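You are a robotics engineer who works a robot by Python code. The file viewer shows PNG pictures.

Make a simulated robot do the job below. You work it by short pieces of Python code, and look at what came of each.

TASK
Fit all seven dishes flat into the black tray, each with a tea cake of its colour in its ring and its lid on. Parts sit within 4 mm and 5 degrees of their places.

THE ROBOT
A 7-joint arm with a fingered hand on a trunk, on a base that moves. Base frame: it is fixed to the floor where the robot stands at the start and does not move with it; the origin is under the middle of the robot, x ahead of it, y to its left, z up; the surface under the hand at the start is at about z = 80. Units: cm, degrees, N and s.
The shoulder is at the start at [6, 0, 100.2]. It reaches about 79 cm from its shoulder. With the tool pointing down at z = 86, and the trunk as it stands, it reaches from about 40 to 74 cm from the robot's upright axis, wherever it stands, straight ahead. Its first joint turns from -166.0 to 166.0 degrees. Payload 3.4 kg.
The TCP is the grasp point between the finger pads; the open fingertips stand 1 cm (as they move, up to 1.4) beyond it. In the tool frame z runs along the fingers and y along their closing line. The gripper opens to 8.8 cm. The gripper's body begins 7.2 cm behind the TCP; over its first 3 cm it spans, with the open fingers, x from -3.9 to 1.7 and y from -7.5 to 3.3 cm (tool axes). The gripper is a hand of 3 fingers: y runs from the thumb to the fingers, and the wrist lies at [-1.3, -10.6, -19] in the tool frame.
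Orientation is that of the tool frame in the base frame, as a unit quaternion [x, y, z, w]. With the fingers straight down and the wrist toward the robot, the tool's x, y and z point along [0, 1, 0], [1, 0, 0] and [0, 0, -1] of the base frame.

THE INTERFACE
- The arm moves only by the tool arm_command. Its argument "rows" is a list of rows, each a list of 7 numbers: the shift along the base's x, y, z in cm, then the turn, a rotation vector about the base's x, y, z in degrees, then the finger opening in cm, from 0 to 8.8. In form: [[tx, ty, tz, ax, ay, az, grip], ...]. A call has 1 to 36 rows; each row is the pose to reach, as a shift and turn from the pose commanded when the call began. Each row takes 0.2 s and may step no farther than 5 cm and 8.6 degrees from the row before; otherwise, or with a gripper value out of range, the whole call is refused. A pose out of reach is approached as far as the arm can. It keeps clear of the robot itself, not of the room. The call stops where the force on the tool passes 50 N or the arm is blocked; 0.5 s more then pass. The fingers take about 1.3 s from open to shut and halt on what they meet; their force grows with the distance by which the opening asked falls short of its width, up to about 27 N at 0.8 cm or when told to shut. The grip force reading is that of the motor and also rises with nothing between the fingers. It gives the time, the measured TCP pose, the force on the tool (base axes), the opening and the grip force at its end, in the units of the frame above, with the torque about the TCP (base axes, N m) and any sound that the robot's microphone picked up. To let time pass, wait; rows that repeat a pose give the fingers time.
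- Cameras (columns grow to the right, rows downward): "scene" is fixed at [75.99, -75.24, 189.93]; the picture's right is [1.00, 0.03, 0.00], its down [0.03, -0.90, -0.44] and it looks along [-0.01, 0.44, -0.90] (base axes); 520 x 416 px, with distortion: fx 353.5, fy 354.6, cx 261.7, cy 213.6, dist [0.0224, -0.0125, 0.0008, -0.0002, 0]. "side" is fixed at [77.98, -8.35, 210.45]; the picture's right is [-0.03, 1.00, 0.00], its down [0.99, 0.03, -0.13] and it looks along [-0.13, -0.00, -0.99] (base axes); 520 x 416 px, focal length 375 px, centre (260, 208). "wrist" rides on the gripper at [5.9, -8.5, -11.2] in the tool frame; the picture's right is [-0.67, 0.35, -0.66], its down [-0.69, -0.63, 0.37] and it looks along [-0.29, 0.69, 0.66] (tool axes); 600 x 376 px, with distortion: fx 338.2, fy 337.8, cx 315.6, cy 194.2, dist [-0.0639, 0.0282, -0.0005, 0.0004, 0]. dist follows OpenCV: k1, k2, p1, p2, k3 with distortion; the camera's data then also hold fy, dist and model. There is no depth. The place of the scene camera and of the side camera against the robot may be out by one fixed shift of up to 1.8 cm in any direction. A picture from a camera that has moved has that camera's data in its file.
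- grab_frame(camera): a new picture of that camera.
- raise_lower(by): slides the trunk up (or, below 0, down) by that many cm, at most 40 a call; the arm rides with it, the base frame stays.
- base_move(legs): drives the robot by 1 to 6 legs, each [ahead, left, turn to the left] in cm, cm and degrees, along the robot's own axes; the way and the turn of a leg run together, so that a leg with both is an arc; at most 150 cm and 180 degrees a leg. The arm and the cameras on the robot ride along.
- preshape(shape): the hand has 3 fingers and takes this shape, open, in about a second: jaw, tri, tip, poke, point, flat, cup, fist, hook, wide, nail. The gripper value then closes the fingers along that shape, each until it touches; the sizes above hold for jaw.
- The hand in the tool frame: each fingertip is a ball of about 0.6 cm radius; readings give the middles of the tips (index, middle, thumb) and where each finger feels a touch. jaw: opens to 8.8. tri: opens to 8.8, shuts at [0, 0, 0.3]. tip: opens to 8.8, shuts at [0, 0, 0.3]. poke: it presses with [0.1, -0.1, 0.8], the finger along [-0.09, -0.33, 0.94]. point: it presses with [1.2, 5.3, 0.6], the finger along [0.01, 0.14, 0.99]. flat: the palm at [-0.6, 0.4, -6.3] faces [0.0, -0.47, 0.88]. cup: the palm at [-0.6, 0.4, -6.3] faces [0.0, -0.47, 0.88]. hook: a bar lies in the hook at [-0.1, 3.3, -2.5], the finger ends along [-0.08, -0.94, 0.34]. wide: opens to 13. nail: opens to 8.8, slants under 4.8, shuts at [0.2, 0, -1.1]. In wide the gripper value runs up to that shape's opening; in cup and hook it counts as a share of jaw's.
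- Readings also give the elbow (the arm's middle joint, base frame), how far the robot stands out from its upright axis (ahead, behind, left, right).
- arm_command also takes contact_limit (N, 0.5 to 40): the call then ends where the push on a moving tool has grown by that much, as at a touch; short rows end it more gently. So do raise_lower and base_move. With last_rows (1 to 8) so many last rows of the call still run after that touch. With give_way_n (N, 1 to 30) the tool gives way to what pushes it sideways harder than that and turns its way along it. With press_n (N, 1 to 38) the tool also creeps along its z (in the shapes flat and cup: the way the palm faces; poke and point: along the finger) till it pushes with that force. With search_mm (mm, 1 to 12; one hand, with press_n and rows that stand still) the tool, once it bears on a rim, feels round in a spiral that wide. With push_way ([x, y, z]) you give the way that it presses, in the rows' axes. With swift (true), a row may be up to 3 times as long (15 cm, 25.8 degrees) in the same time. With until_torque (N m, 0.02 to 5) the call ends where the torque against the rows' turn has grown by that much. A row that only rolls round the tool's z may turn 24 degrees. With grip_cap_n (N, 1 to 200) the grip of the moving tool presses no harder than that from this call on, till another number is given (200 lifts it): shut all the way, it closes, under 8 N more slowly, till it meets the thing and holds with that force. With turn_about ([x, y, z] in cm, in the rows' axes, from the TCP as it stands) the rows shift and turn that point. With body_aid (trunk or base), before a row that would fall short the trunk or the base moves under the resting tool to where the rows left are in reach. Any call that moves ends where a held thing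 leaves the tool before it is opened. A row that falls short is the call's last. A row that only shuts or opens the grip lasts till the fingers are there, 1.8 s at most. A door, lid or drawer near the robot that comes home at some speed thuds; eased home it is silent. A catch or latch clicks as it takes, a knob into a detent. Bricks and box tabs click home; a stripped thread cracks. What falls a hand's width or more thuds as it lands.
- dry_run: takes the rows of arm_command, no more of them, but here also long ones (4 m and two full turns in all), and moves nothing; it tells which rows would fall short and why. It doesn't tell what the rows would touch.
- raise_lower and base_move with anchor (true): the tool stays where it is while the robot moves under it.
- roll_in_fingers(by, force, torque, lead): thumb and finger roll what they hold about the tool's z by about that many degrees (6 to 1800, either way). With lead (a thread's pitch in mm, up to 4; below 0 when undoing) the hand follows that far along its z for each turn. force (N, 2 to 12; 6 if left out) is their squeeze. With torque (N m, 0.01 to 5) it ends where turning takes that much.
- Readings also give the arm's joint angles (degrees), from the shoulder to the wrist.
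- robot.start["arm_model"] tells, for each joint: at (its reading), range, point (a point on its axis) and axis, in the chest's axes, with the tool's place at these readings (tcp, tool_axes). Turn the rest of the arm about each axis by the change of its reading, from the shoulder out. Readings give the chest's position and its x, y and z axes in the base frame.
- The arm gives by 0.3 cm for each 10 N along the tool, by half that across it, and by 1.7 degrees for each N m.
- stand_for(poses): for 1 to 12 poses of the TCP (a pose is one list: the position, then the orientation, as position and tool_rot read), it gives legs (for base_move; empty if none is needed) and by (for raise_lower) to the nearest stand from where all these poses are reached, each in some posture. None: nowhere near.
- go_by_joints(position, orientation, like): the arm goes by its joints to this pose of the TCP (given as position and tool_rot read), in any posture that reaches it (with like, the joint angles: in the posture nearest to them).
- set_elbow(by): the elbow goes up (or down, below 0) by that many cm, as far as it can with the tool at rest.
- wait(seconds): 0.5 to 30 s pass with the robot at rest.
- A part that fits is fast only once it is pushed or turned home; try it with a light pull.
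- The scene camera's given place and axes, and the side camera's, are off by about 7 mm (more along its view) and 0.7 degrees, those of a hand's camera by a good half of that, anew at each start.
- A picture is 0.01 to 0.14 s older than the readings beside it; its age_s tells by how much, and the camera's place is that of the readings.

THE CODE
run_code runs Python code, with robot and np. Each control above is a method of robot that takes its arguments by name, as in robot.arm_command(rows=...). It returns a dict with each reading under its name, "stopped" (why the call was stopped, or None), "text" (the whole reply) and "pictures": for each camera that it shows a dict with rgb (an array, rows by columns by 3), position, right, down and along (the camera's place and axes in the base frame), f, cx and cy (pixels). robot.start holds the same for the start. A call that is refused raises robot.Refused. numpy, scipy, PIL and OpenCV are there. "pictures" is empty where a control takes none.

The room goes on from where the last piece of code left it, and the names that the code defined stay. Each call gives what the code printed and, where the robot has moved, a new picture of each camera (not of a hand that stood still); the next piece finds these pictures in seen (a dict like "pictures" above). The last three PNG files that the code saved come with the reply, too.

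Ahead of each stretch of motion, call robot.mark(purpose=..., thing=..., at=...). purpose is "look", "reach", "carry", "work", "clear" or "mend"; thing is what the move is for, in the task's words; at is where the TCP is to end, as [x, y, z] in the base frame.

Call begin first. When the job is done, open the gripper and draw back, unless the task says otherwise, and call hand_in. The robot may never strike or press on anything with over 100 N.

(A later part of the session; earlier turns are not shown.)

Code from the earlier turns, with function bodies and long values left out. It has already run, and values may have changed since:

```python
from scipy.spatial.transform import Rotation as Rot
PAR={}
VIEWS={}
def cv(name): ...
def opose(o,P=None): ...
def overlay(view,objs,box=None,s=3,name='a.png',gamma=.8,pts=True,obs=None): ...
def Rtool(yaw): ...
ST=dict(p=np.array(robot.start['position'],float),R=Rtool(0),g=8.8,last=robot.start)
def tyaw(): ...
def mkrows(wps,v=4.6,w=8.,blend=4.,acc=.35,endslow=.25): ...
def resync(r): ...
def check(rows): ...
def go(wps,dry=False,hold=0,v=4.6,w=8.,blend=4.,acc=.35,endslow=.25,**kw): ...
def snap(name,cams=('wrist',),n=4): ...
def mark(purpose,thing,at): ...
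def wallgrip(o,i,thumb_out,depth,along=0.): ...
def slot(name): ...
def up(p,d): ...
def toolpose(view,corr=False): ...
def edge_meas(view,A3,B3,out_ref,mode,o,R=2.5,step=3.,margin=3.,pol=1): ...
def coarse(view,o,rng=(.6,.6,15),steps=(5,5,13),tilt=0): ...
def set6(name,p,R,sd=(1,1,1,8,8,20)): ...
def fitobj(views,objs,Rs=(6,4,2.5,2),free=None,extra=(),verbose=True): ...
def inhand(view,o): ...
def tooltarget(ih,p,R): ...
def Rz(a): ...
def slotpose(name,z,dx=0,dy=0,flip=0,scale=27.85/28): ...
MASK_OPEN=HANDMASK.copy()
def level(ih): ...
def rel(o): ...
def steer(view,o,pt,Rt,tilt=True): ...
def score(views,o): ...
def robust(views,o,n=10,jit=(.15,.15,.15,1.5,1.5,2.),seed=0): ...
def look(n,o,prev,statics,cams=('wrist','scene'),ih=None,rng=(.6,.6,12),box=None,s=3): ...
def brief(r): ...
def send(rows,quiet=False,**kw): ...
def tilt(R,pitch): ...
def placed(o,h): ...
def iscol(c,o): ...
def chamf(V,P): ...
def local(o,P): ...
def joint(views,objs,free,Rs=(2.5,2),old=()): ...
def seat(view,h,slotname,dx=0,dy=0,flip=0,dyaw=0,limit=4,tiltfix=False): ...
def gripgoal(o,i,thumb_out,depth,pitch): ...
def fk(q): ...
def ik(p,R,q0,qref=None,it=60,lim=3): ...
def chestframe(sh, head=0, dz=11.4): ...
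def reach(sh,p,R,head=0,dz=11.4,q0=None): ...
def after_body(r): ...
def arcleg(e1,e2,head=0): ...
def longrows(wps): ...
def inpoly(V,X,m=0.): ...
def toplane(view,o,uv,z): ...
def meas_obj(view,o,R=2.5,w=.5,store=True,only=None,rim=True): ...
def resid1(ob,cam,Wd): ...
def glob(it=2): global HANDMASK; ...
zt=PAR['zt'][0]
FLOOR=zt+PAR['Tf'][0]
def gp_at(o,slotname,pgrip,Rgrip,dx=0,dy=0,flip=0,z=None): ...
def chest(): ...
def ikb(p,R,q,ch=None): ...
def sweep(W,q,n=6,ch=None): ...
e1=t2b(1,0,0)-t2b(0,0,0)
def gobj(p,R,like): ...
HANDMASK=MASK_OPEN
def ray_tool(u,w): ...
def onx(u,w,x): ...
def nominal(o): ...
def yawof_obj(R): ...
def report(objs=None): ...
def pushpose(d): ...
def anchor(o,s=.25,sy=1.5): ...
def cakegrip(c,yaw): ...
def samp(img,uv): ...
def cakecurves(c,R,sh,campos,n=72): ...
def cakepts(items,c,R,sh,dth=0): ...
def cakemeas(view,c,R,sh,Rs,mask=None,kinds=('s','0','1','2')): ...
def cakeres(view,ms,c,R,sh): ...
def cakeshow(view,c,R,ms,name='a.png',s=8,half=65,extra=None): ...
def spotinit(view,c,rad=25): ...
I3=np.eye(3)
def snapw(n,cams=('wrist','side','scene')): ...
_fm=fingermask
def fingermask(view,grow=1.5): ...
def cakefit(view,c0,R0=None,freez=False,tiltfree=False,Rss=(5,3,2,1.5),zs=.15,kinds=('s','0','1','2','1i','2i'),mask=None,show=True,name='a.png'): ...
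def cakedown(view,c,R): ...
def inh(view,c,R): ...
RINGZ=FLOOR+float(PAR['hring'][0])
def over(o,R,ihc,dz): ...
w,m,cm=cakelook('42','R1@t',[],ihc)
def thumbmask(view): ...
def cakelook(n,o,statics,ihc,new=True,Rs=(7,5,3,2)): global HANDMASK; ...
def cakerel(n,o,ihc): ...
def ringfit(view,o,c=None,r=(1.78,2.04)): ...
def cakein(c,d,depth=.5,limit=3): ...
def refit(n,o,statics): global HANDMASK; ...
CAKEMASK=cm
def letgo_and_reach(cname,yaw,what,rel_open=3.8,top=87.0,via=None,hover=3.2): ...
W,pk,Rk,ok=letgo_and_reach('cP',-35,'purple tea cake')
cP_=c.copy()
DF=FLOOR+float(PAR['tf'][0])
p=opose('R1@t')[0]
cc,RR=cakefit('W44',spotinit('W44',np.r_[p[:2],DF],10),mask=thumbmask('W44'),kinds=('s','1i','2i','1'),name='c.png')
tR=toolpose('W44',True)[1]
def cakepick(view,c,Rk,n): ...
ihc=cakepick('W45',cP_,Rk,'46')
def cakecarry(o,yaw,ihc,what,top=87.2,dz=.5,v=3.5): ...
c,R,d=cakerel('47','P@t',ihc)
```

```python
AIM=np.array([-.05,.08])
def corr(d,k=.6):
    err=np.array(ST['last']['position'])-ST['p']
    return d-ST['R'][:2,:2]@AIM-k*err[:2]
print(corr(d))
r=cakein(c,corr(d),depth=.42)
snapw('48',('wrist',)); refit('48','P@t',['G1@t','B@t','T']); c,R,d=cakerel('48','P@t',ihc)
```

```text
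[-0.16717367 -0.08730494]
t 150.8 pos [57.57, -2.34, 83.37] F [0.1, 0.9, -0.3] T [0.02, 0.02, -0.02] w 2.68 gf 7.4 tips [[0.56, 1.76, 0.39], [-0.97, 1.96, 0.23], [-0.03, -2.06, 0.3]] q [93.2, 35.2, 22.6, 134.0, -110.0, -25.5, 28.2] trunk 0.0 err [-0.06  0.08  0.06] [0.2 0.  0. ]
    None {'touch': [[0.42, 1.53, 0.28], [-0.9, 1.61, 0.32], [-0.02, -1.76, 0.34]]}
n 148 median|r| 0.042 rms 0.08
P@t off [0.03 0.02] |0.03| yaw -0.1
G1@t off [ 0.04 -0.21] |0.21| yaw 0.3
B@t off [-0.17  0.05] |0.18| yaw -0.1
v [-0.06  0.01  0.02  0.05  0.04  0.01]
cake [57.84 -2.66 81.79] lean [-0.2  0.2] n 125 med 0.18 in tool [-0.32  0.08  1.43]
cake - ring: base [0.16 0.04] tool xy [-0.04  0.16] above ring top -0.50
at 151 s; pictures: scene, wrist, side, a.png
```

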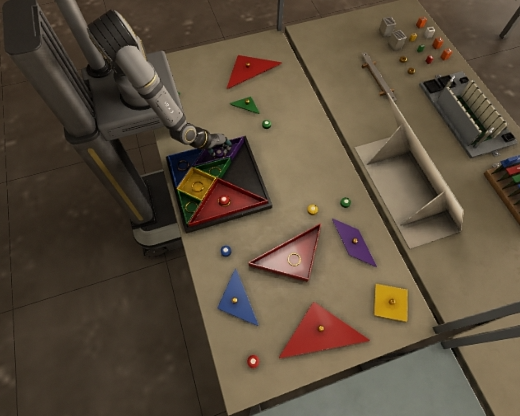

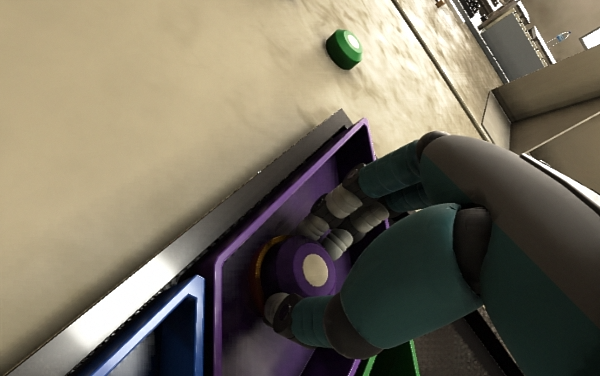

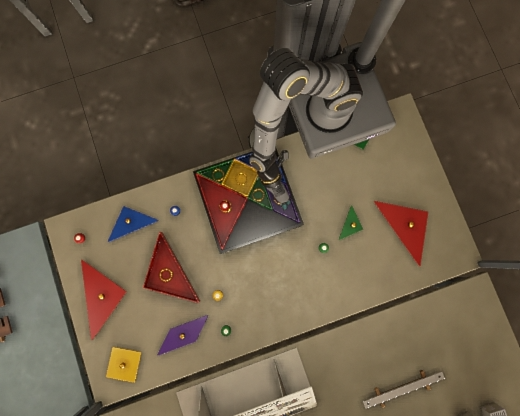

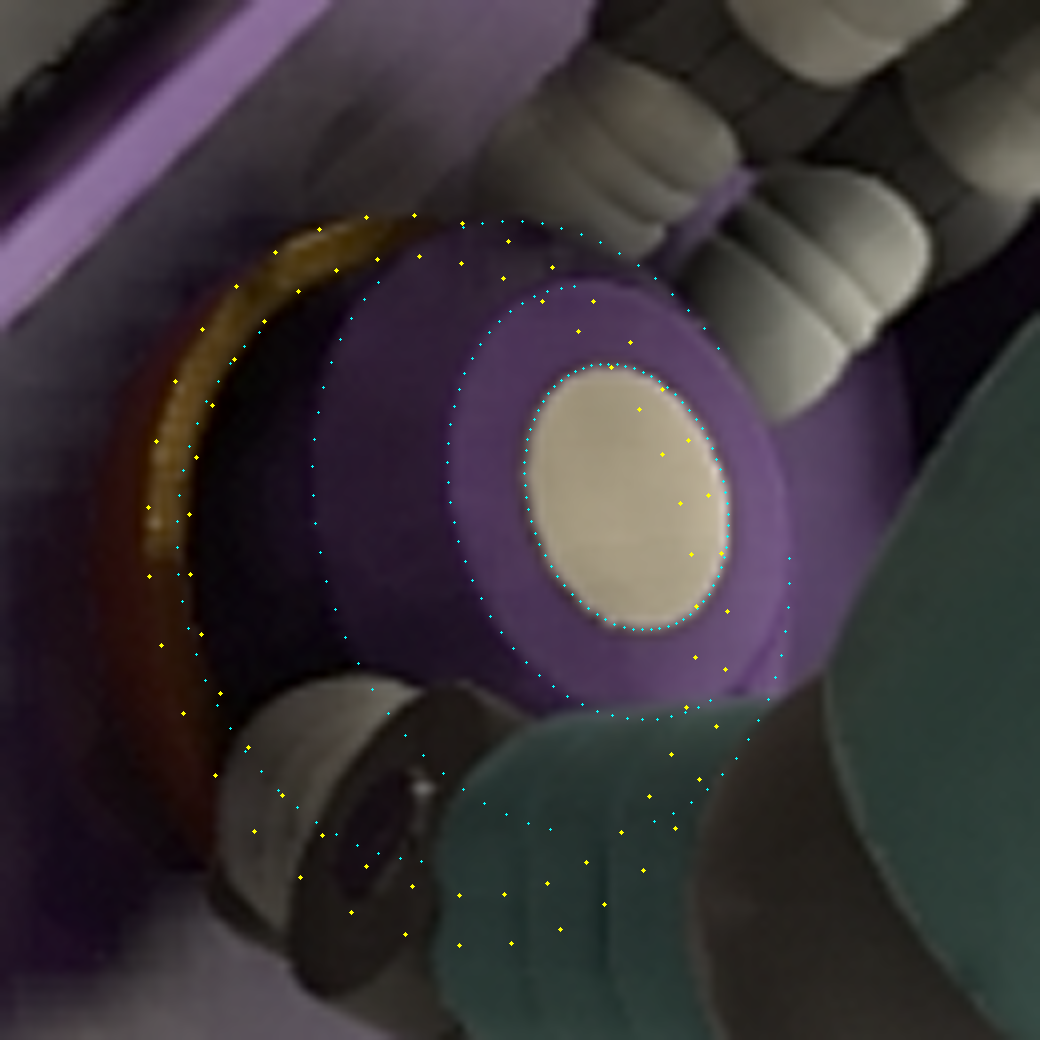

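```python
def fingerballs(cx,opn,fing=(.52,-.92),gh=1.08):
    """balls (x,y,z above cake bottom,r) with the cake centre at the origin; cx: cake centre in tool x"""
    B=[]; rr=2.13
    for fx in fing:
        x=fx-cx; y=np.sqrt(rr**2-x*x)+opn; t=np.array([x,y,gh]); ch=[t,t+[0,.9,1.25],t+[0,1.4,3.2]]
        for j in range(2):
            for s in np.linspace(0,1,7): B.append(np.r_[ch[j]*(1-s)+ch[j+1]*s,.6+.05*min(1,j+s)])
    x=-cx; t=np.array([x,-np.sqrt(rr**2-x*x)-opn,gh]); ch=[t,t+[0,-.46,1.75],t+[0,-.6,5]]
    for j in range(2):
        for s in np.linspace(0,1,7): B.append(np.r_[ch[j]*(1-s)+ch[j+1]*s,.64+.1*min(1,j+s)])
    return np.array(B)
def clear_small(B,th,zb,rin=2.547,wall=2.83):
    # th: direction of tool y from the dish's apex direction; tool x is to the left of y
    a=np.radians(th); Y=np.array([np.cos(a),np.sin(a)]); X=np.array([-np.sin(a),np.cos(a)])
    P=B[:,:1]*X+B[:,1:2]*Y; N=np.array([[-1,0],[.7071,.7071],[.7071,-.7071]]); dh=(rin-P@N.T).min(1); dz=B[:,2]+zb-wall
    return (np.where(dz>0,np.hypot(np.maximum(dh,0),dz),dh)-B[:,3]).min()
for lab,fing,cxs in (('jaw',(.52,-.92),(-.4,-.2,0,.2)),('tip',(0.,),(-.6,-.3,0,.3,.6))):
    for cx in cxs:
        B=fingerballs(cx,.25,fing); best=[]
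        for th in range(-180,180,3):
            zb=next(z for z in np.arange(0,4,.05) if clear_small(B,th,z)>.05 and clear_small(B,th,z+.3)>.05); best.append((round(zb,2),th))
        best.sort(); print(lab,cx,best[:8])
```

```text
jaw -0.4 [(np.float64(1.45), 102), (np.float64(1.65), 99), (np.float64(1.75), 105), (np.float64(1.85), 96), (np.float64(2.0), 93), (np.float64(2.05), 108), (np.float64(2.15), 90), (np.float64(2.15), 111)]
jaw -0.2 [(np.float64(1.95), 99), (np.float64(1.95), 102), (np.float64(2.1), 96), (np.float64(2.15), -96), (np.float64(2.15), 105), (np.float64(2.2), -93), (np.float64(2.2), 93), (np.float64(2.2), 108)]
jaw 0 [(np.float64(1.85), -96), (np.float64(2.0), -93), (np.float64(2.05), -99), (np.float64(2.15), -90), (np.float64(2.15), 99), (np.float64(2.2), -102), (np.float64(2.2), -87), (np.float64(2.2), 102)]
jaw 0.2 [(np.float64(1.6), -96), (np.float64(1.65), -99), (np.float64(1.75), -93), (np.float64(1.95), -102), (np.float64(1.95), -90), (np.float64(2.05), -87), (np.float64(2.15), -105), (np.float64(2.15), -84)]
tip -0.6 [(np.float64(0.0), 93), (np.float64(0.1), 96), (np.float64(0.45), 90), (np.float64(0.55), 99), (np.float64(0.9), 87), (np.float64(0.9), 102), (np.float64(1.15), 84), (np.float64(1.25), 105)]
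tip -0.3 [(np.float64(0.9), 93), (np.float64(1.05), 96), (np.float64(1.15), 90), (np.float64(1.35), 87), (np.float64(1.4), 99), (np.float64(1.55), 84), (np.float64(1.7), 81), (np.float64(1.7), 102)]
tip 0 [(np.float64(1.5), -93), (np.float64(1.5), 93), (np.float64(1.55), -90), (np.float64(1.55), 90), (np.float64(1.75), -87), (np.float64(1.75), 87), (np.float64(1.8), -96), (np.float64(1.8), 96)]
tip 0.3 [(np.float64(0.9), -93), (np.float64(1.05), -96), (np.float64(1.15), -90), (np.float64(1.35), -87), (np.float64(1.4), -99), (np.float64(1.55), -84), (np.float64(1.7), -102), (np.float64(1.7), -81)]
tip 0.6 [(np.float64(0.0), -93), (np.float64(0.1), -96), (np.float64(0.45), -90), (np.float64(0.55), -99), (np.float64(0.9), -102), (np.float64(0.9), -87), (np.float64(1.15), -84), (np.float64(1.25), -105)]
at 151 s; pictures: none, as the robot has not moved
```

```python
def fingerballs(cx,opn,fing=(.52,-.92),gh=1.05,roll=0):
    B=[]; rr=2.13; cr,sr=np.cos(np.radians(roll)),np.sin(np.radians(roll))
    rot=lambda v:np.array([v[0]*cr+v[2]*sr,v[1],-v[0]*sr+v[2]*cr])
    xm=np.mean(fing)
    def add(fx,sg,links,r0,dr):
        t=rot([fx-xm,0,0])+[xm-cx,0,gh]; t[1]=sg*(np.sqrt(rr**2-t[0]**2)+opn); ch=[t]+[t+rot(l) for l in links]
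        for j in range(2):
            for s in np.linspace(0,1,7): B.append(np.r_[ch[j]*(1-s)+ch[j+1]*s,r0+dr*min(1,j+s)])
    for fx in fing: add(fx,1,[[0,.9,1.25],[0,1.4,3.2]],.6,.05)
    add(0,-1,[[0,-.46,1.75],[0,-.6,5]],.64,.1)
    return np.array(B)
for lab,fing,cxs in (('jaw',(.52,-.92),(-.35,-.2)),('tip',(0.,),(0,-.3,-.5))):
    for cx in cxs:
        for roll in (0,12,20,28):
            B=fingerballs(cx,.25,fing,roll=roll); best=max((round(clear_small(B,th,.35),2),th) for th in range(80,120,1)); print(lab,'cx',cx,'roll',roll,best,'at zb .9:',round(clear_small(B,best[1],.9),2))
```

```text
jaw cx -0.35 roll 0 (np.float64(-0.31), 103) at zb .9: -0.17
jaw cx -0.35 roll 12 (np.float64(-0.12), 102) at zb .9: -0.03
jaw cx -0.35 roll 20 (np.float64(-0.07), 99) at zb .9: 0.02
jaw cx -0.35 roll 28 (np.float64(-0.14), 94) at zb .9: -0.04
jaw cx -0.2 roll 0 (np.float64(-0.4), 103) at zb .9: -0.26
jaw cx -0.2 roll 12 (np.float64(-0.21), 102) at zb .9: -0.12
jaw cx -0.2 roll 20 (np.float64(-0.08), 101) at zb .9: -0.04
jaw cx -0.2 roll 28 (np.float64(-0.14), 96) at zb .9: -0.06
tip cx 0 roll 0 (np.float64(-0.28), 94) at zb .9: -0.12
tip cx 0 roll 12 (np.float64(-0.06), 94) at zb .9: 0.01
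tip cx 0 roll 20 (np.float64(0.07), 94) at zb .9: 0.08
tip cx 0 roll 28 (np.float64(0.14), 93) at zb .9: 0.14
tip cx -0.3 roll 0 (np.float64(-0.05), 94) at zb .9: 0.08
tip cx -0.3 roll 12 (np.float64(0.15), 94) at zb .9: 0.22
tip cx -0.3 roll 20 (np.float64(0.28), 94) at zb .9: 0.3
tip cx -0.3 roll 28 (np.float64(0.35), 93) at zb .9: 0.35
tip cx -0.5 roll 0 (np.float64(0.1), 94) at zb .9: 0.23
tip cx -0.5 roll 12 (np.float64(0.31), 94) at zb .9: 0.38
tip cx -0.5 roll 20 (np.float64(0.44), 94) at zb .9: 0.46
tip cx -0.5 roll 28 (np.float64(0.43), 91) at zb .9: 0.46
at 151 s; pictures: none, as the robot has not moved
```

```python
def Rroll(yaw,roll): return Rtool(tyaw()+yaw)@Rot.from_euler('y',-roll,degrees=True).as_matrix()
def tippose(c,R,cx=-.3,gh=1.02):
    xh=R[:,0]*[1,1,0]; xh/=np.linalg.norm(xh)
    return np.r_[c[:2],c[2]+gh]-xh*cx-R[:,2]*.3
Rk=Rroll(-5,18); pk=tippose(np.r_[PAR['cG1'],zt],Rk)
Rc=Rroll(3,18); pin=tippose(np.r_[opose('G1@t')[0][:2],DF],Rc)
p0,R0=ST['p'].copy(),ST['R'].copy()
W=[(np.r_[p0[:2],87.0],R0,3.8,1.5),(np.r_[pk[:2],87.0]-3*e1,Rk,5.0,2.0),(up(pk,3.5),Rk,5.0)]
t=robot.dry_run(rows=longrows([w[:3] for w in W]+[(pk,Rk,5.),(up(pk,6),Rk,5.),(up(pin,5),Rc,5.),(pin,Rc,5.)]))['text']; print(t)
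mark('clear','purple tea cake',up(p0,4))
r=send([[0,0,0,0,0,0,3.8]])
snapw('49',('wrist',)); PAR['v_W49'][:]=PAR['v_W48']; p=opose('P@t')[0]
cc,RR=cakefit('W49',spotinit('W49',np.r_[p[:2],DF],10),mask=thumbmask('W49'),kinds=('s','1i','2i','1'),name='c.png',tiltfree=True); tR=toolpose('W49',True)[1]; print('seated offset tool xy',(tR[:2,:2].T@(cc[:2]-p[:2])).round(2))
if 'every row' in t:
    mark('reach','green tea cake',pk)
    r=go(W,v=4)
    r=robot.preshape(shape='tip'); print(r['text']); ST['last']=r; ST['g']=8.8
    snapw('50',('wrist',)); c,R=cakefit('W50',spotinit('W50',np.r_[PAR['cG1'],zt]),mask=thumbmask('W50')); print(c[:2]-PAR['cG1'])
```

```text
every row is in reach
fingertips at the last pose, as now bent (base frame): [[58.2, -8.7, 82.5], [58.9, -9.9, 83.0], [54.8, -10.7, 82.7]]
t 151.9 pos [57.56, -2.34, 83.37] F [0.14, -0.02, -0.47] T [0.0, -0.01, 0.03] w 3.62 gf 0.0 tips [[0.49, 2.55, 0.4], [-0.99, 2.53, 0.39], [0.03, -2.61, 0.31]] q [93.2, 35.2, 22.6, 134.0, -110.0, -25.5, 28.2] trunk 0.0 err [-0.07  0.08  0.06] [ 0.2  0.  -0.1]
cake [57.87 -2.68 81.62] lean [-1. -0.] n 154 med 0.2 in tool [-0.36  0.11  1.61]
seated offset tool xy [-0.07  0.18]
t 154.4 pos [74.14, 12.96, 85.02] F [0.0, -0.8, 0.4] T [-0.01, 0.01, -0.03] w 5.03 gf 0.0 tips [[0.49, 3.11, 0.35], [-0.96, 3.13, 0.28], [-0.03, -3.13, 0.3]] q [17.4, 34.1, 1.1, 125.2, 21.7, -20.8, -40.5] trunk 0.0 err [-0.01 -0.08  0.14] [0. 0. 0.]
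t: 155.3
position: [74.14, 12.94, 85.04]
tool_rot: [0.594, 0.79, -0.092, 0.124]
force: [0.2, -0.2, 1.1]
ft_torque: [-0.02, 0.0, -0.03]
grip_width: 7.64
grasp_force: 0.1
shape: tip
fingertips: [[-0.03, 4.85, 0.28], [-0.72, -0.18, -3.89], [0.02, -4.99, 0.05]]
joint angles: [17.5, 34.0, 1.2, 125.3, 21.5, -20.8, -40.5]
elbow: [48.71, 12.84, 131.12]
trunk travel left (down, up): [-59.0, 0.0]
robot x, y, heading: [25.34, 9.58, 21.5]
stands out: [52.1, 26.1, 28.0, 24.8]
chest position: [25.51, 9.55, 111.58]
chest axes: [[0.9308, 0.3656, 0.0002], [-0.3656, 0.9308, -0.0003], [-0.0003, 0.0002, 1.0]]
cake [74.23 12.73 80.08] lean [0. 0.] n 191 med 0.22 in tool [1.34 0.05 4.62]
[-0.02689857  0.06524649]
at 156 s; pictures: scene, wrist, side, c.png, a.png
```

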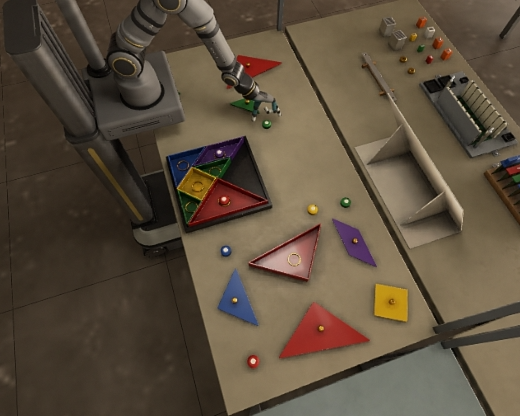

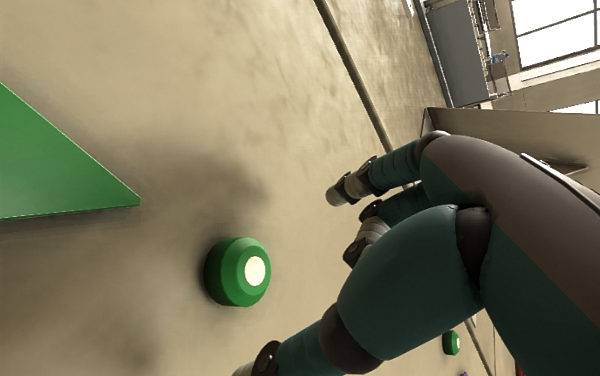

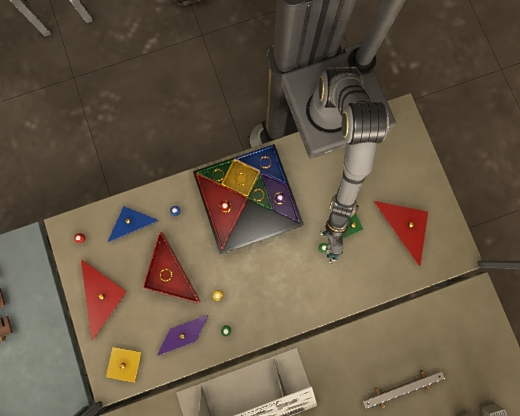

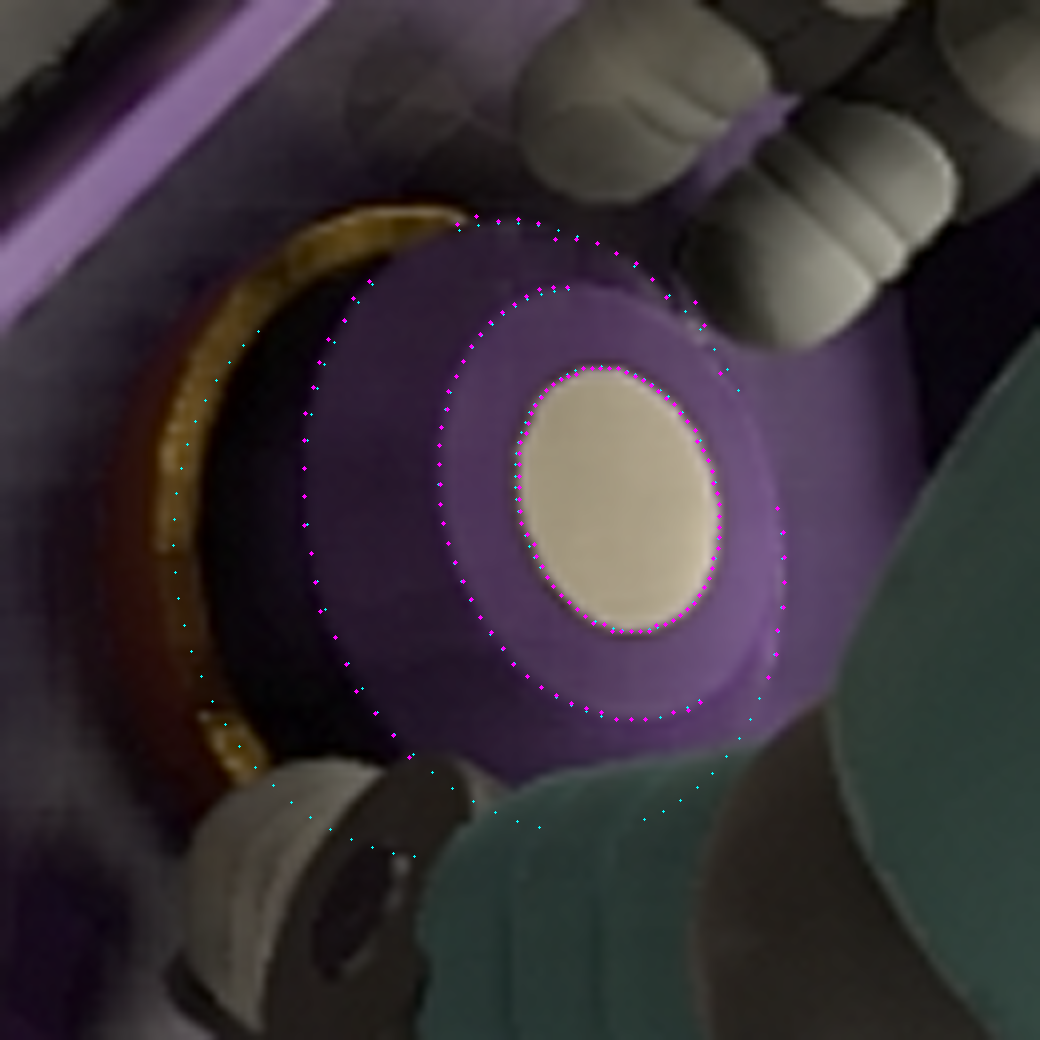

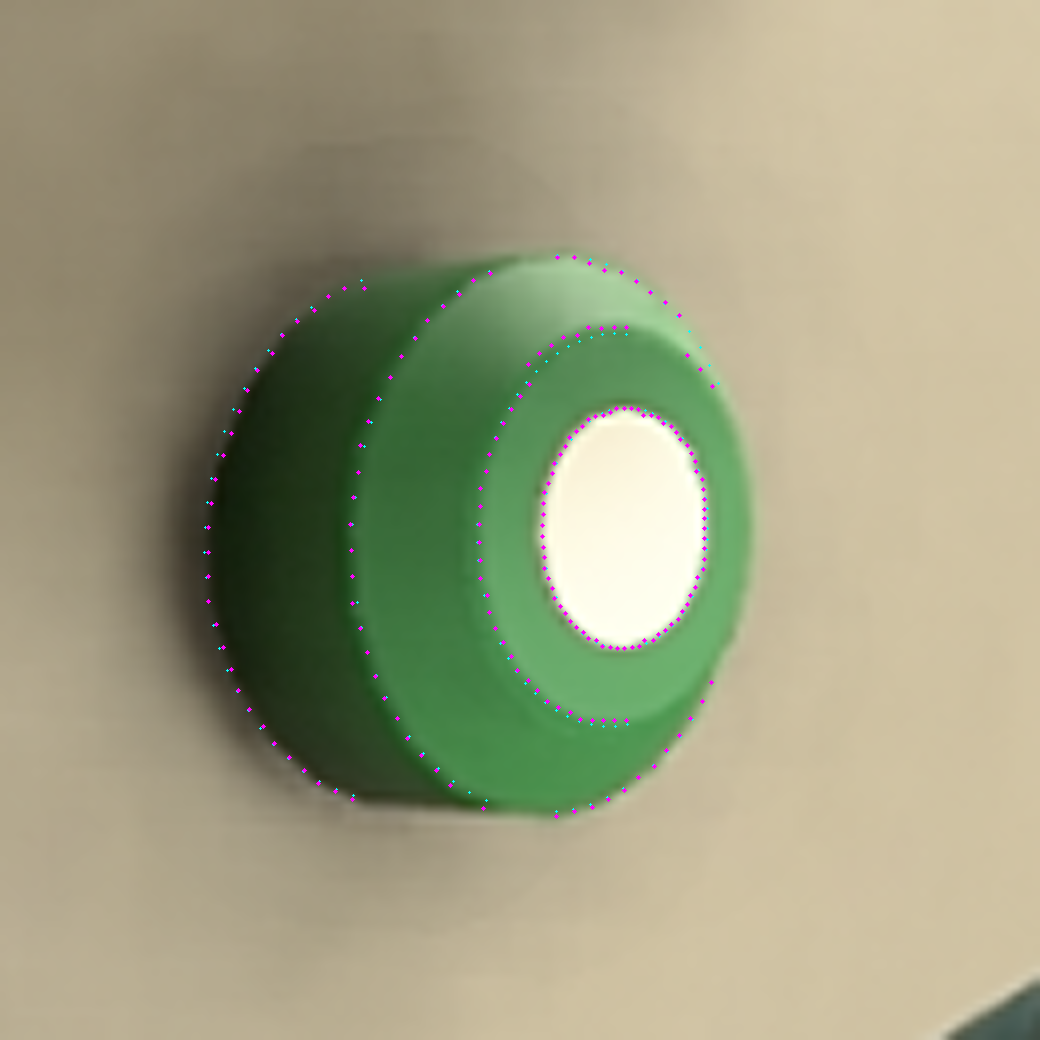

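```python
AIM=np.array([-.06,.12])
def horiz(R):
    y=R[:,1]*[1,1,0]; y/=np.linalg.norm(y); return np.c_[[-y[1],y[0]],y[:2]]
def corr(d,k=.6):
    err=np.array(ST['last']['position'])-ST['p']
    return d-horiz(ST['R'])@AIM-k*err[:2]
def tippick(view,c,Rk,n):
    tp,_=toolpose(view,True); ct=c.copy(); ct[:2]-=horiz(Rk)@np.array([-.04,.12]); err=np.array(ST['last']['position'])-ST['p']
    pk=ST['p']+tippose(ct,Rk)-tp+.6*err
    r=go([(pk,Rk,5.0)],v=1.5,contact_limit=5); assert not r['stopped']
    r=send([[0,0,0,0,0,0,2.0]]*2,grip_cap_n=6)
    snapw(n,('wrist',)); w='W'+n
    c2,R2_=cakefit(w,spotinit(w,c,14),freez=False,tiltfree=True,mask=thumbmask(w))
    return inh(w,c2,R2_)
ihc=tippick('W50',c,Rk,'51')
```

```text
t 159.7 pos [74.0, 13.21, 81.65] F [-0.8, -0.9, -0.6] T [-0.03, -0.01, 0.04] w 4.98 gf 0.1 tips [[0.02, 2.93, 0.37], [-0.75, -0.3, -4.05], [-0.05, -3.18, 0.33]] q [18.5, 41.2, 2.5, 122.9, 19.3, -25.6, -38.4] trunk 0.0 err [-0.01 -0.04  0.18] [ 0.3 -0.   0.1]
t 161.0 pos [73.99, 13.21, 81.65] F [-0.11, -0.07, 0.18] T [0.02, 0.02, 0.02] w 2.65 gf 5.8 tips [[-0.04, 1.73, 0.41], [-0.67, -0.39, -4.47], [-0.01, -2.2, 0.36]] q [18.5, 41.2, 2.5, 122.9, 19.3, -25.6, -38.4] trunk 0.0 err [-0.02 -0.04  0.18] [ 0.3 -0.   0.1]
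    None {'touch': [[-0.07, 1.43, 0.46], None, [0.0, -1.97, 0.31]]}
cake [74.13 12.68 80.08] lean [-0.4 -0.2] n 146 med 0.25 in tool [ 0.1  -0.13  1.5 ]
at 161 s; pictures: scene, wrist, side, a.png
```

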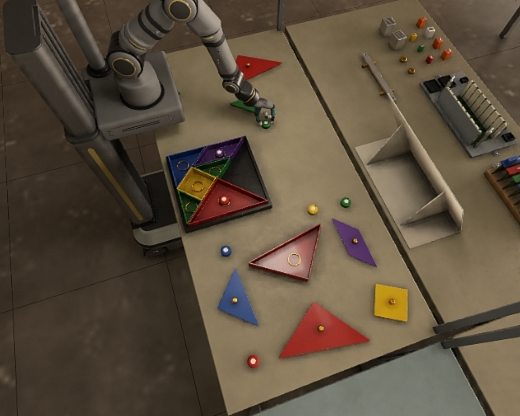

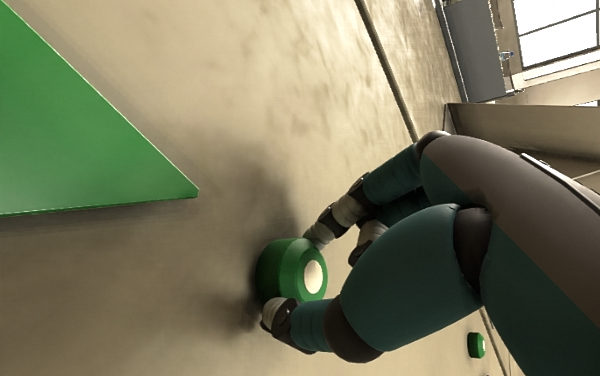

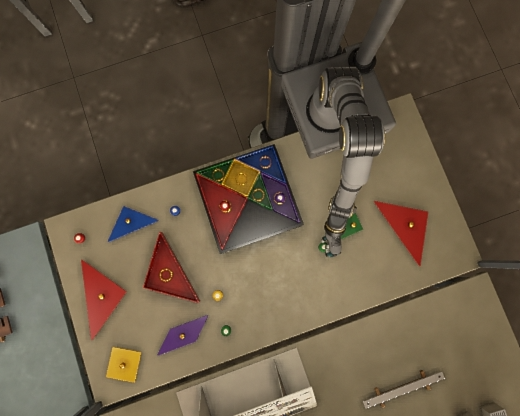

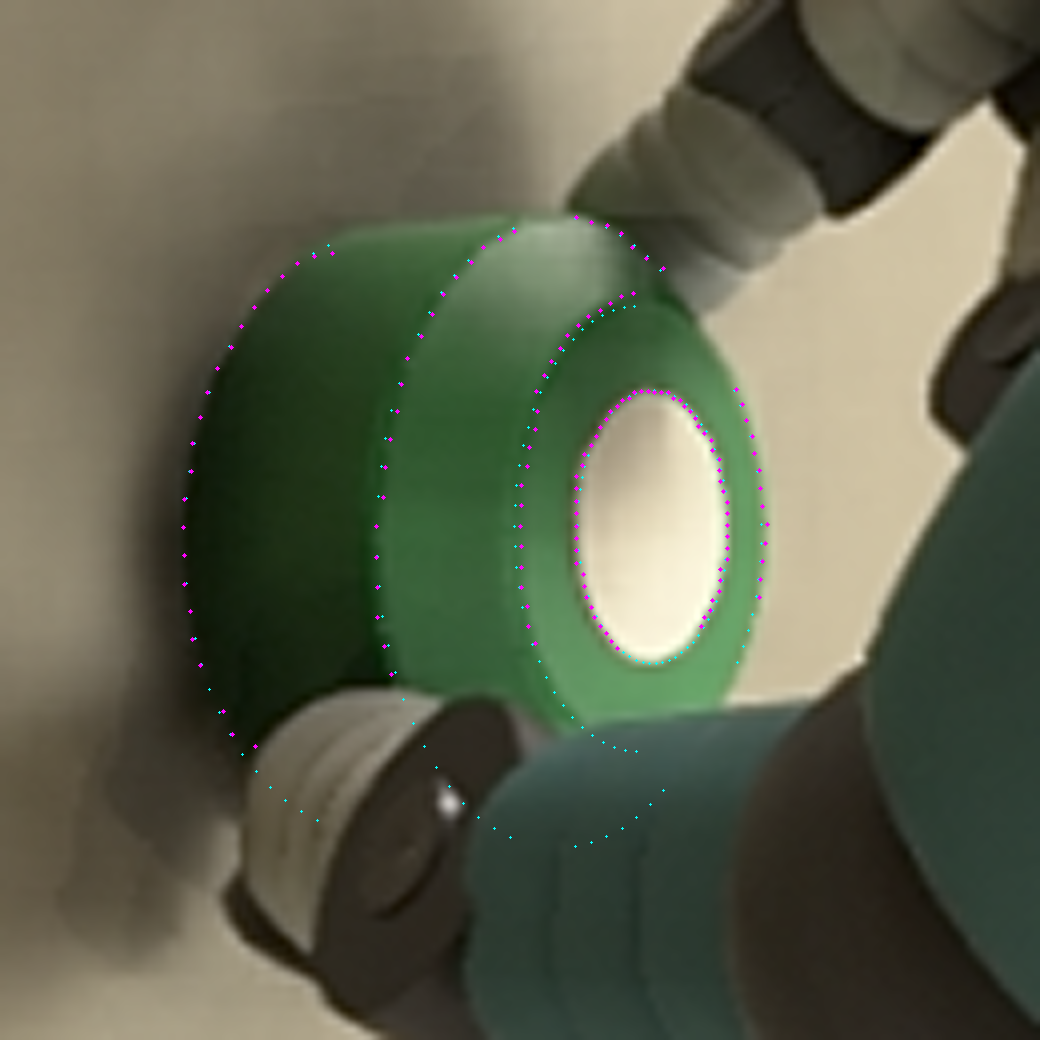

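```python
def cakecarry(o,Rc,ihc,what,top=87.3,dz=.5,v=3.5,pre=[]):
    ph=over(o,Rc,ihc,dz); ph[:2]+=horiz(Rc)@AIM; p0,R0=ST['p'].copy(),ST['R'].copy()
    W=[(np.r_[p0[:2],top],R0,2.0,3)]+pre+[(np.r_[ph[:2],top],Rc,2.0,1.2),(ph,Rc,2.0)]
    t=robot.dry_run(rows=longrows([w[:3] for w in W]+[(up(ph,-1),Rc,2.)]))['text']; print(t.split('\n')[0]); assert 'every row' in t
    mark('carry',what,up(ph,-1)); return go(W,v=v,hold=2)
def cakerel(n,o,ihc):
    w='W'+n; tp,tR=toolpose(w,True); th=np.arange(36)*np.pi/18
    c,R=cakefit(w,tp+tR@ihc[0],tR@ihc[1],freez=False,tiltfree=True,mask=thumbmask(w),Rss=(3,2,1.5,1.5),kinds=('s','1i','2i','1','2'))
    p=opose(o)[0]; d=c[:2]-p[:2]
    print('cake - ring: base',d.round(2),'tool xy',(horiz(tR).T@d).round(2),'above ring top %.2f'%(c[2]-RINGZ))
    ring=np.vstack([np.c_[p[0]+r_*np.cos(th),p[1]+r_*np.sin(th),np.full(36,RINGZ)] for r_ in(1.78,2.03)])
    cakeshow(w,c,R,[],'a.png',extra=ring); return c,R,d
def fingermask(view,grow=1.5):
    t=VIEWS[view]['tips'].copy()
    if t[1,2]<-2: t[1]=t[0]
    return _fm(view,t,grow)
r=cakecarry('G1@t',Rc,ihc,'green tea cake',v=3)
snapw('52',('wrist',)); refit('52','G1@t',['P@t','Y@t','R1@t','B@t','T']); c,R,d=cakerel('52','G1@t',ihc)
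overlay('W52',['P@t','G1@t','Y@t','R1@t','T'],None,2,'b.png',.7)
```

```text
every row is in reach
t 164.5 pos [56.89, -9.74, 84.29] F [-0.1, -0.02, -0.5] T [0.03, 0.02, 0.01] w 2.55 gf 5.8 tips [[-0.04, 1.73, 0.41], [-0.81, -0.26, -4.9], [-0.01, -2.2, 0.36]] q [84.0, 30.3, 6.0, 138.1, -72.0, -33.0, -13.0] trunk 0.0 err [-0.03 -0.02  0.04] [-0.1 -0.2  0.2]
    None {'touch': [[0.03, 1.48, 0.46], None, [0.06, -1.9, 0.32]]}
n 423 median|r| 0.06 rms 0.117
G1@t off [-0.04 -0.33] |0.33| yaw 0.1
P@t off [-0.   -0.09] |0.09| yaw -0.2
Y@t off [-0.25  0.02] |0.25| yaw 0.2
R1@t off [0.06 0.07] |0.09| yaw 0.9
B@t off [-0.18  0.  ] |0.18| yaw -0.3
v [ 0.04  0.16 -0.06  0.02  0.05 -0.05]
cake [ 57.01 -10.36  82.81] lean [-0.5  0. ] n 120 med 0.25 in tool [ 0.05 -0.11  1.52]
cake - ring: base [ 0.23 -0.11] tool xy [-0.2   0.16] above ring top 0.52
at 165 s; pictures: scene, wrist, side, a.png, b.png
```

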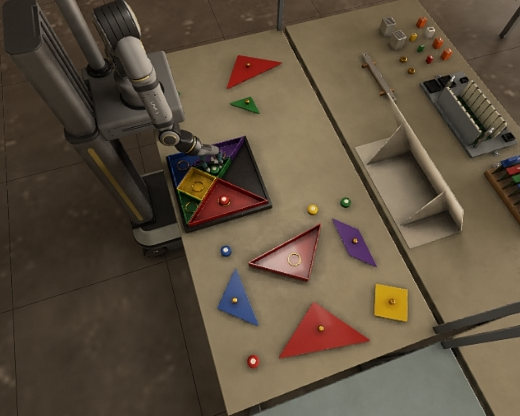

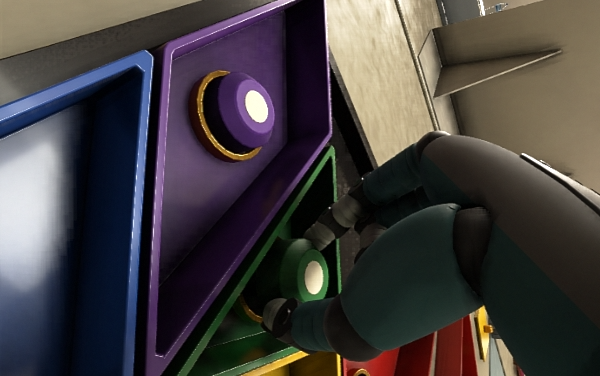

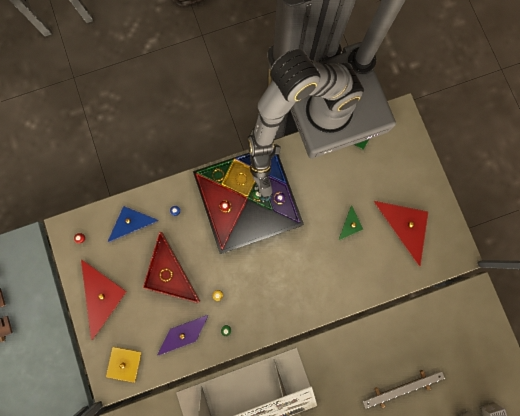

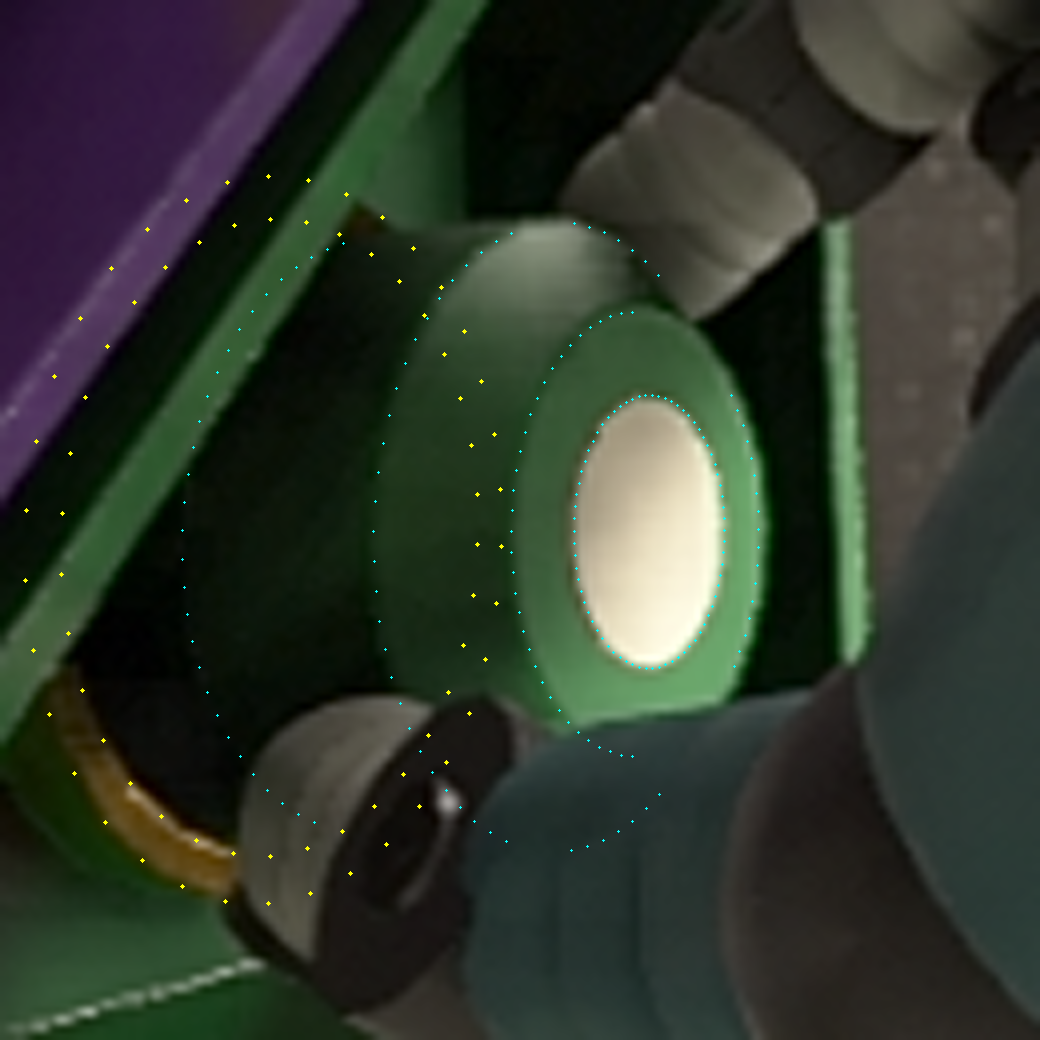

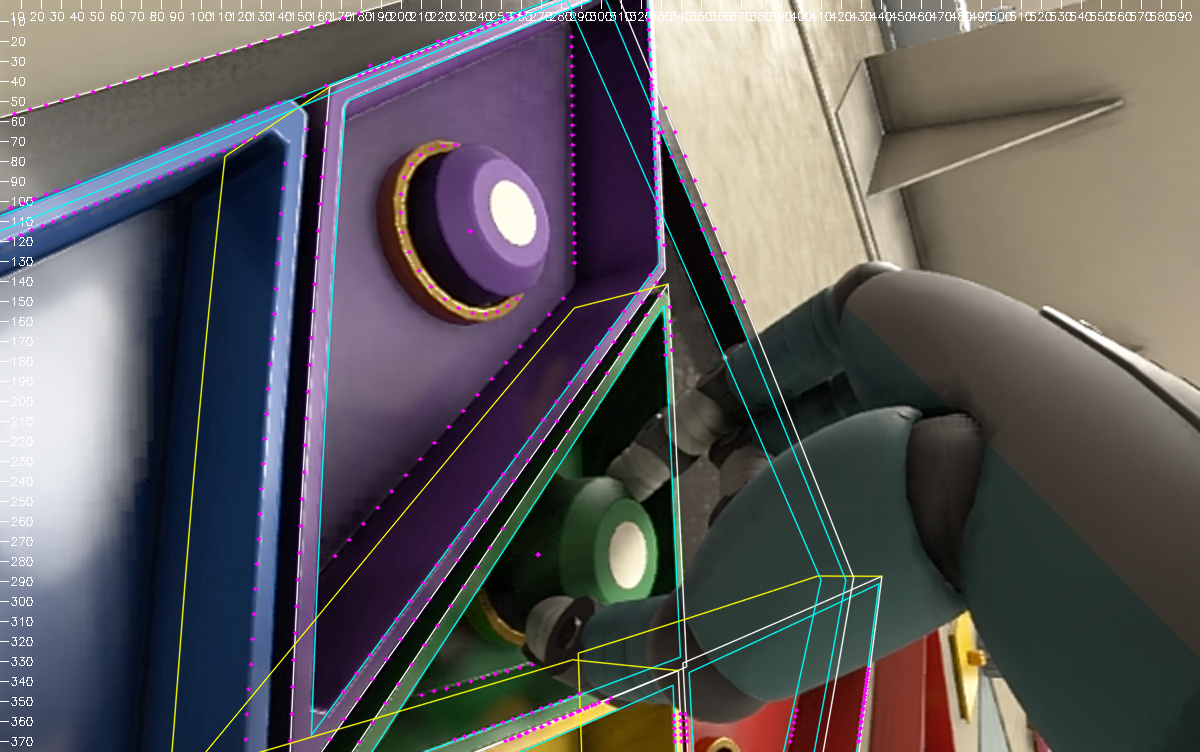

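```python
p=opose('P@t')[0]
cc,RR=cakefit('W52',spotinit('W52',np.r_[p[:2],DF],10),mask=np.zeros((376,600),bool),kinds=('s','1i','2i','1','2'),name='c.png'); 
o52=cc[:2]-p[:2]; ray52=(cc+[0,0,1.8]-np.array(cv('W52')['position'])); ray52=ray52[:2]/-ray52[2]
o49=horiz(toolpose('W49')[1])@np.array([-.07,.18]); ray49=(cc+[0,0,1.8]-np.array(cv('W49')['position'])); ray49=ray49[:2]/-ray49[2]
print(o52.round(2),ray52.round(2),o49.round(2),ray49.round(2))
# cake's own height from two views of it
cc2,_=cakefit('W52',cc,mask=np.zeros((376,600),bool),kinds=('s','1i','2i','1','2'),freez=True,zs=3,name='c.png'); print(cc2[2]-DF)
```

```text
cake [57.92 -2.75 81.62] lean [-0. -0.] n 162 med 0.25 in tool [6.67 3.82 0.6 ]
[0.22 0.07] [1.25 0.21] [0.19 0.03] [ 0.93 -0.13]
cake [57.71 -2.79 81.79] lean [ 0. -0.] n 161 med 0.29 in tool [6.67 3.61 0.42]
0.17532976093902164
at 165 s; pictures: c.png
```

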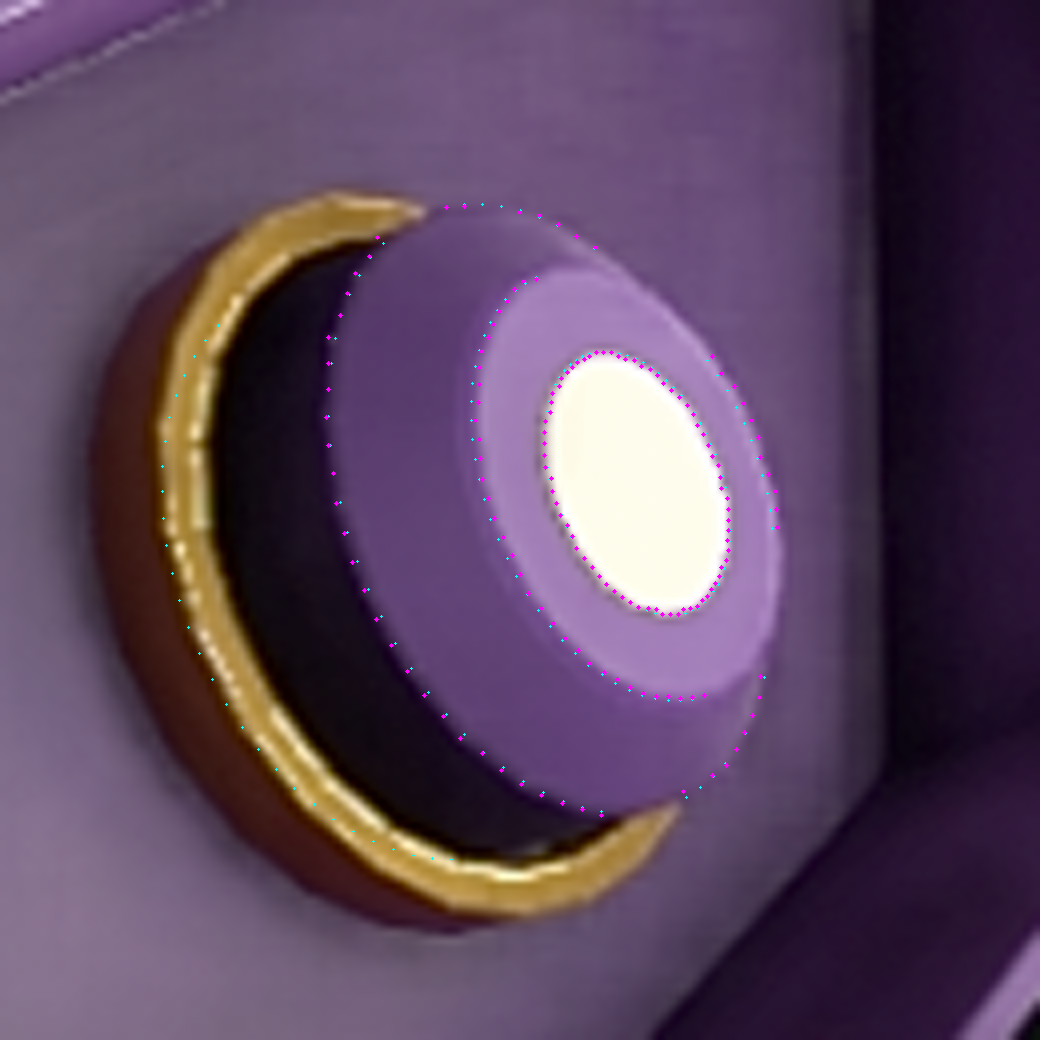

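```python
def aim(view,c):
    ray=(c+[0,0,1.8]-np.array(cv(view)['position'])); return .13*ray[:2]/-ray[2]
def corr(view,c,d,k=.6):
    err=np.array(ST['last']['position'])-ST['p']
    return d-aim(view,c)-k*err[:2]
dd=corr('W52',c,d); print(dd)
r=cakein(c,dd,depth=.42)
snapw('53',('wrist',)); refit('53','G1@t',['P@t','Y@t','R1@t','B@t','T']); c,R,d=cakerel('53','G1@t',ihc); print(d-aim('W53',c))
```

```text
[ 0.07390085 -0.0122667 ]
t 166.1 pos [56.91, -9.76, 83.36] F [-0.7, 0.6, -0.4] T [0.0, 0.01, -0.02] w 2.55 gf 6.2 tips [[-0.04, 1.73, 0.41], [-0.81, -0.26, -4.9], [-0.01, -2.2, 0.36]] q [83.8, 32.6, 5.5, 137.4, -70.1, -33.6, -15.5] trunk 0.0 err [ 0.06 -0.05  0.04] [-0.1 -0.2  0.2]
    None {'touch': [[0.0, 1.36, 0.36], None, [0.01, -1.89, 0.26]]}
n 379 median|r| 0.06 rms 0.123
G1@t off [-0.08 -0.33] |0.34| yaw 0.1
P@t off [-0.04 -0.1 ] |0.11| yaw -0.3
Y@t off [-0.28  0.02] |0.28| yaw 0.5
R1@t off [0.06 0.08] |0.10| yaw 1.3
B@t off [-0.22  0.01] |0.22| yaw -0.4
v [ 0.04  0.07 -0.14 -0.03  0.02  0.  ]
cake [ 56.88 -10.47  81.92] lean [-0.2  0.3] n 115 med 0.25 in tool [ 0.04 -0.13  1.52]
cake - ring: base [ 0.14 -0.21] tool xy [-0.24  0.04] above ring top -0.38
[-0.03514742 -0.11733427]
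at 166 s; pictures: scene, wrist, side, a.png
```

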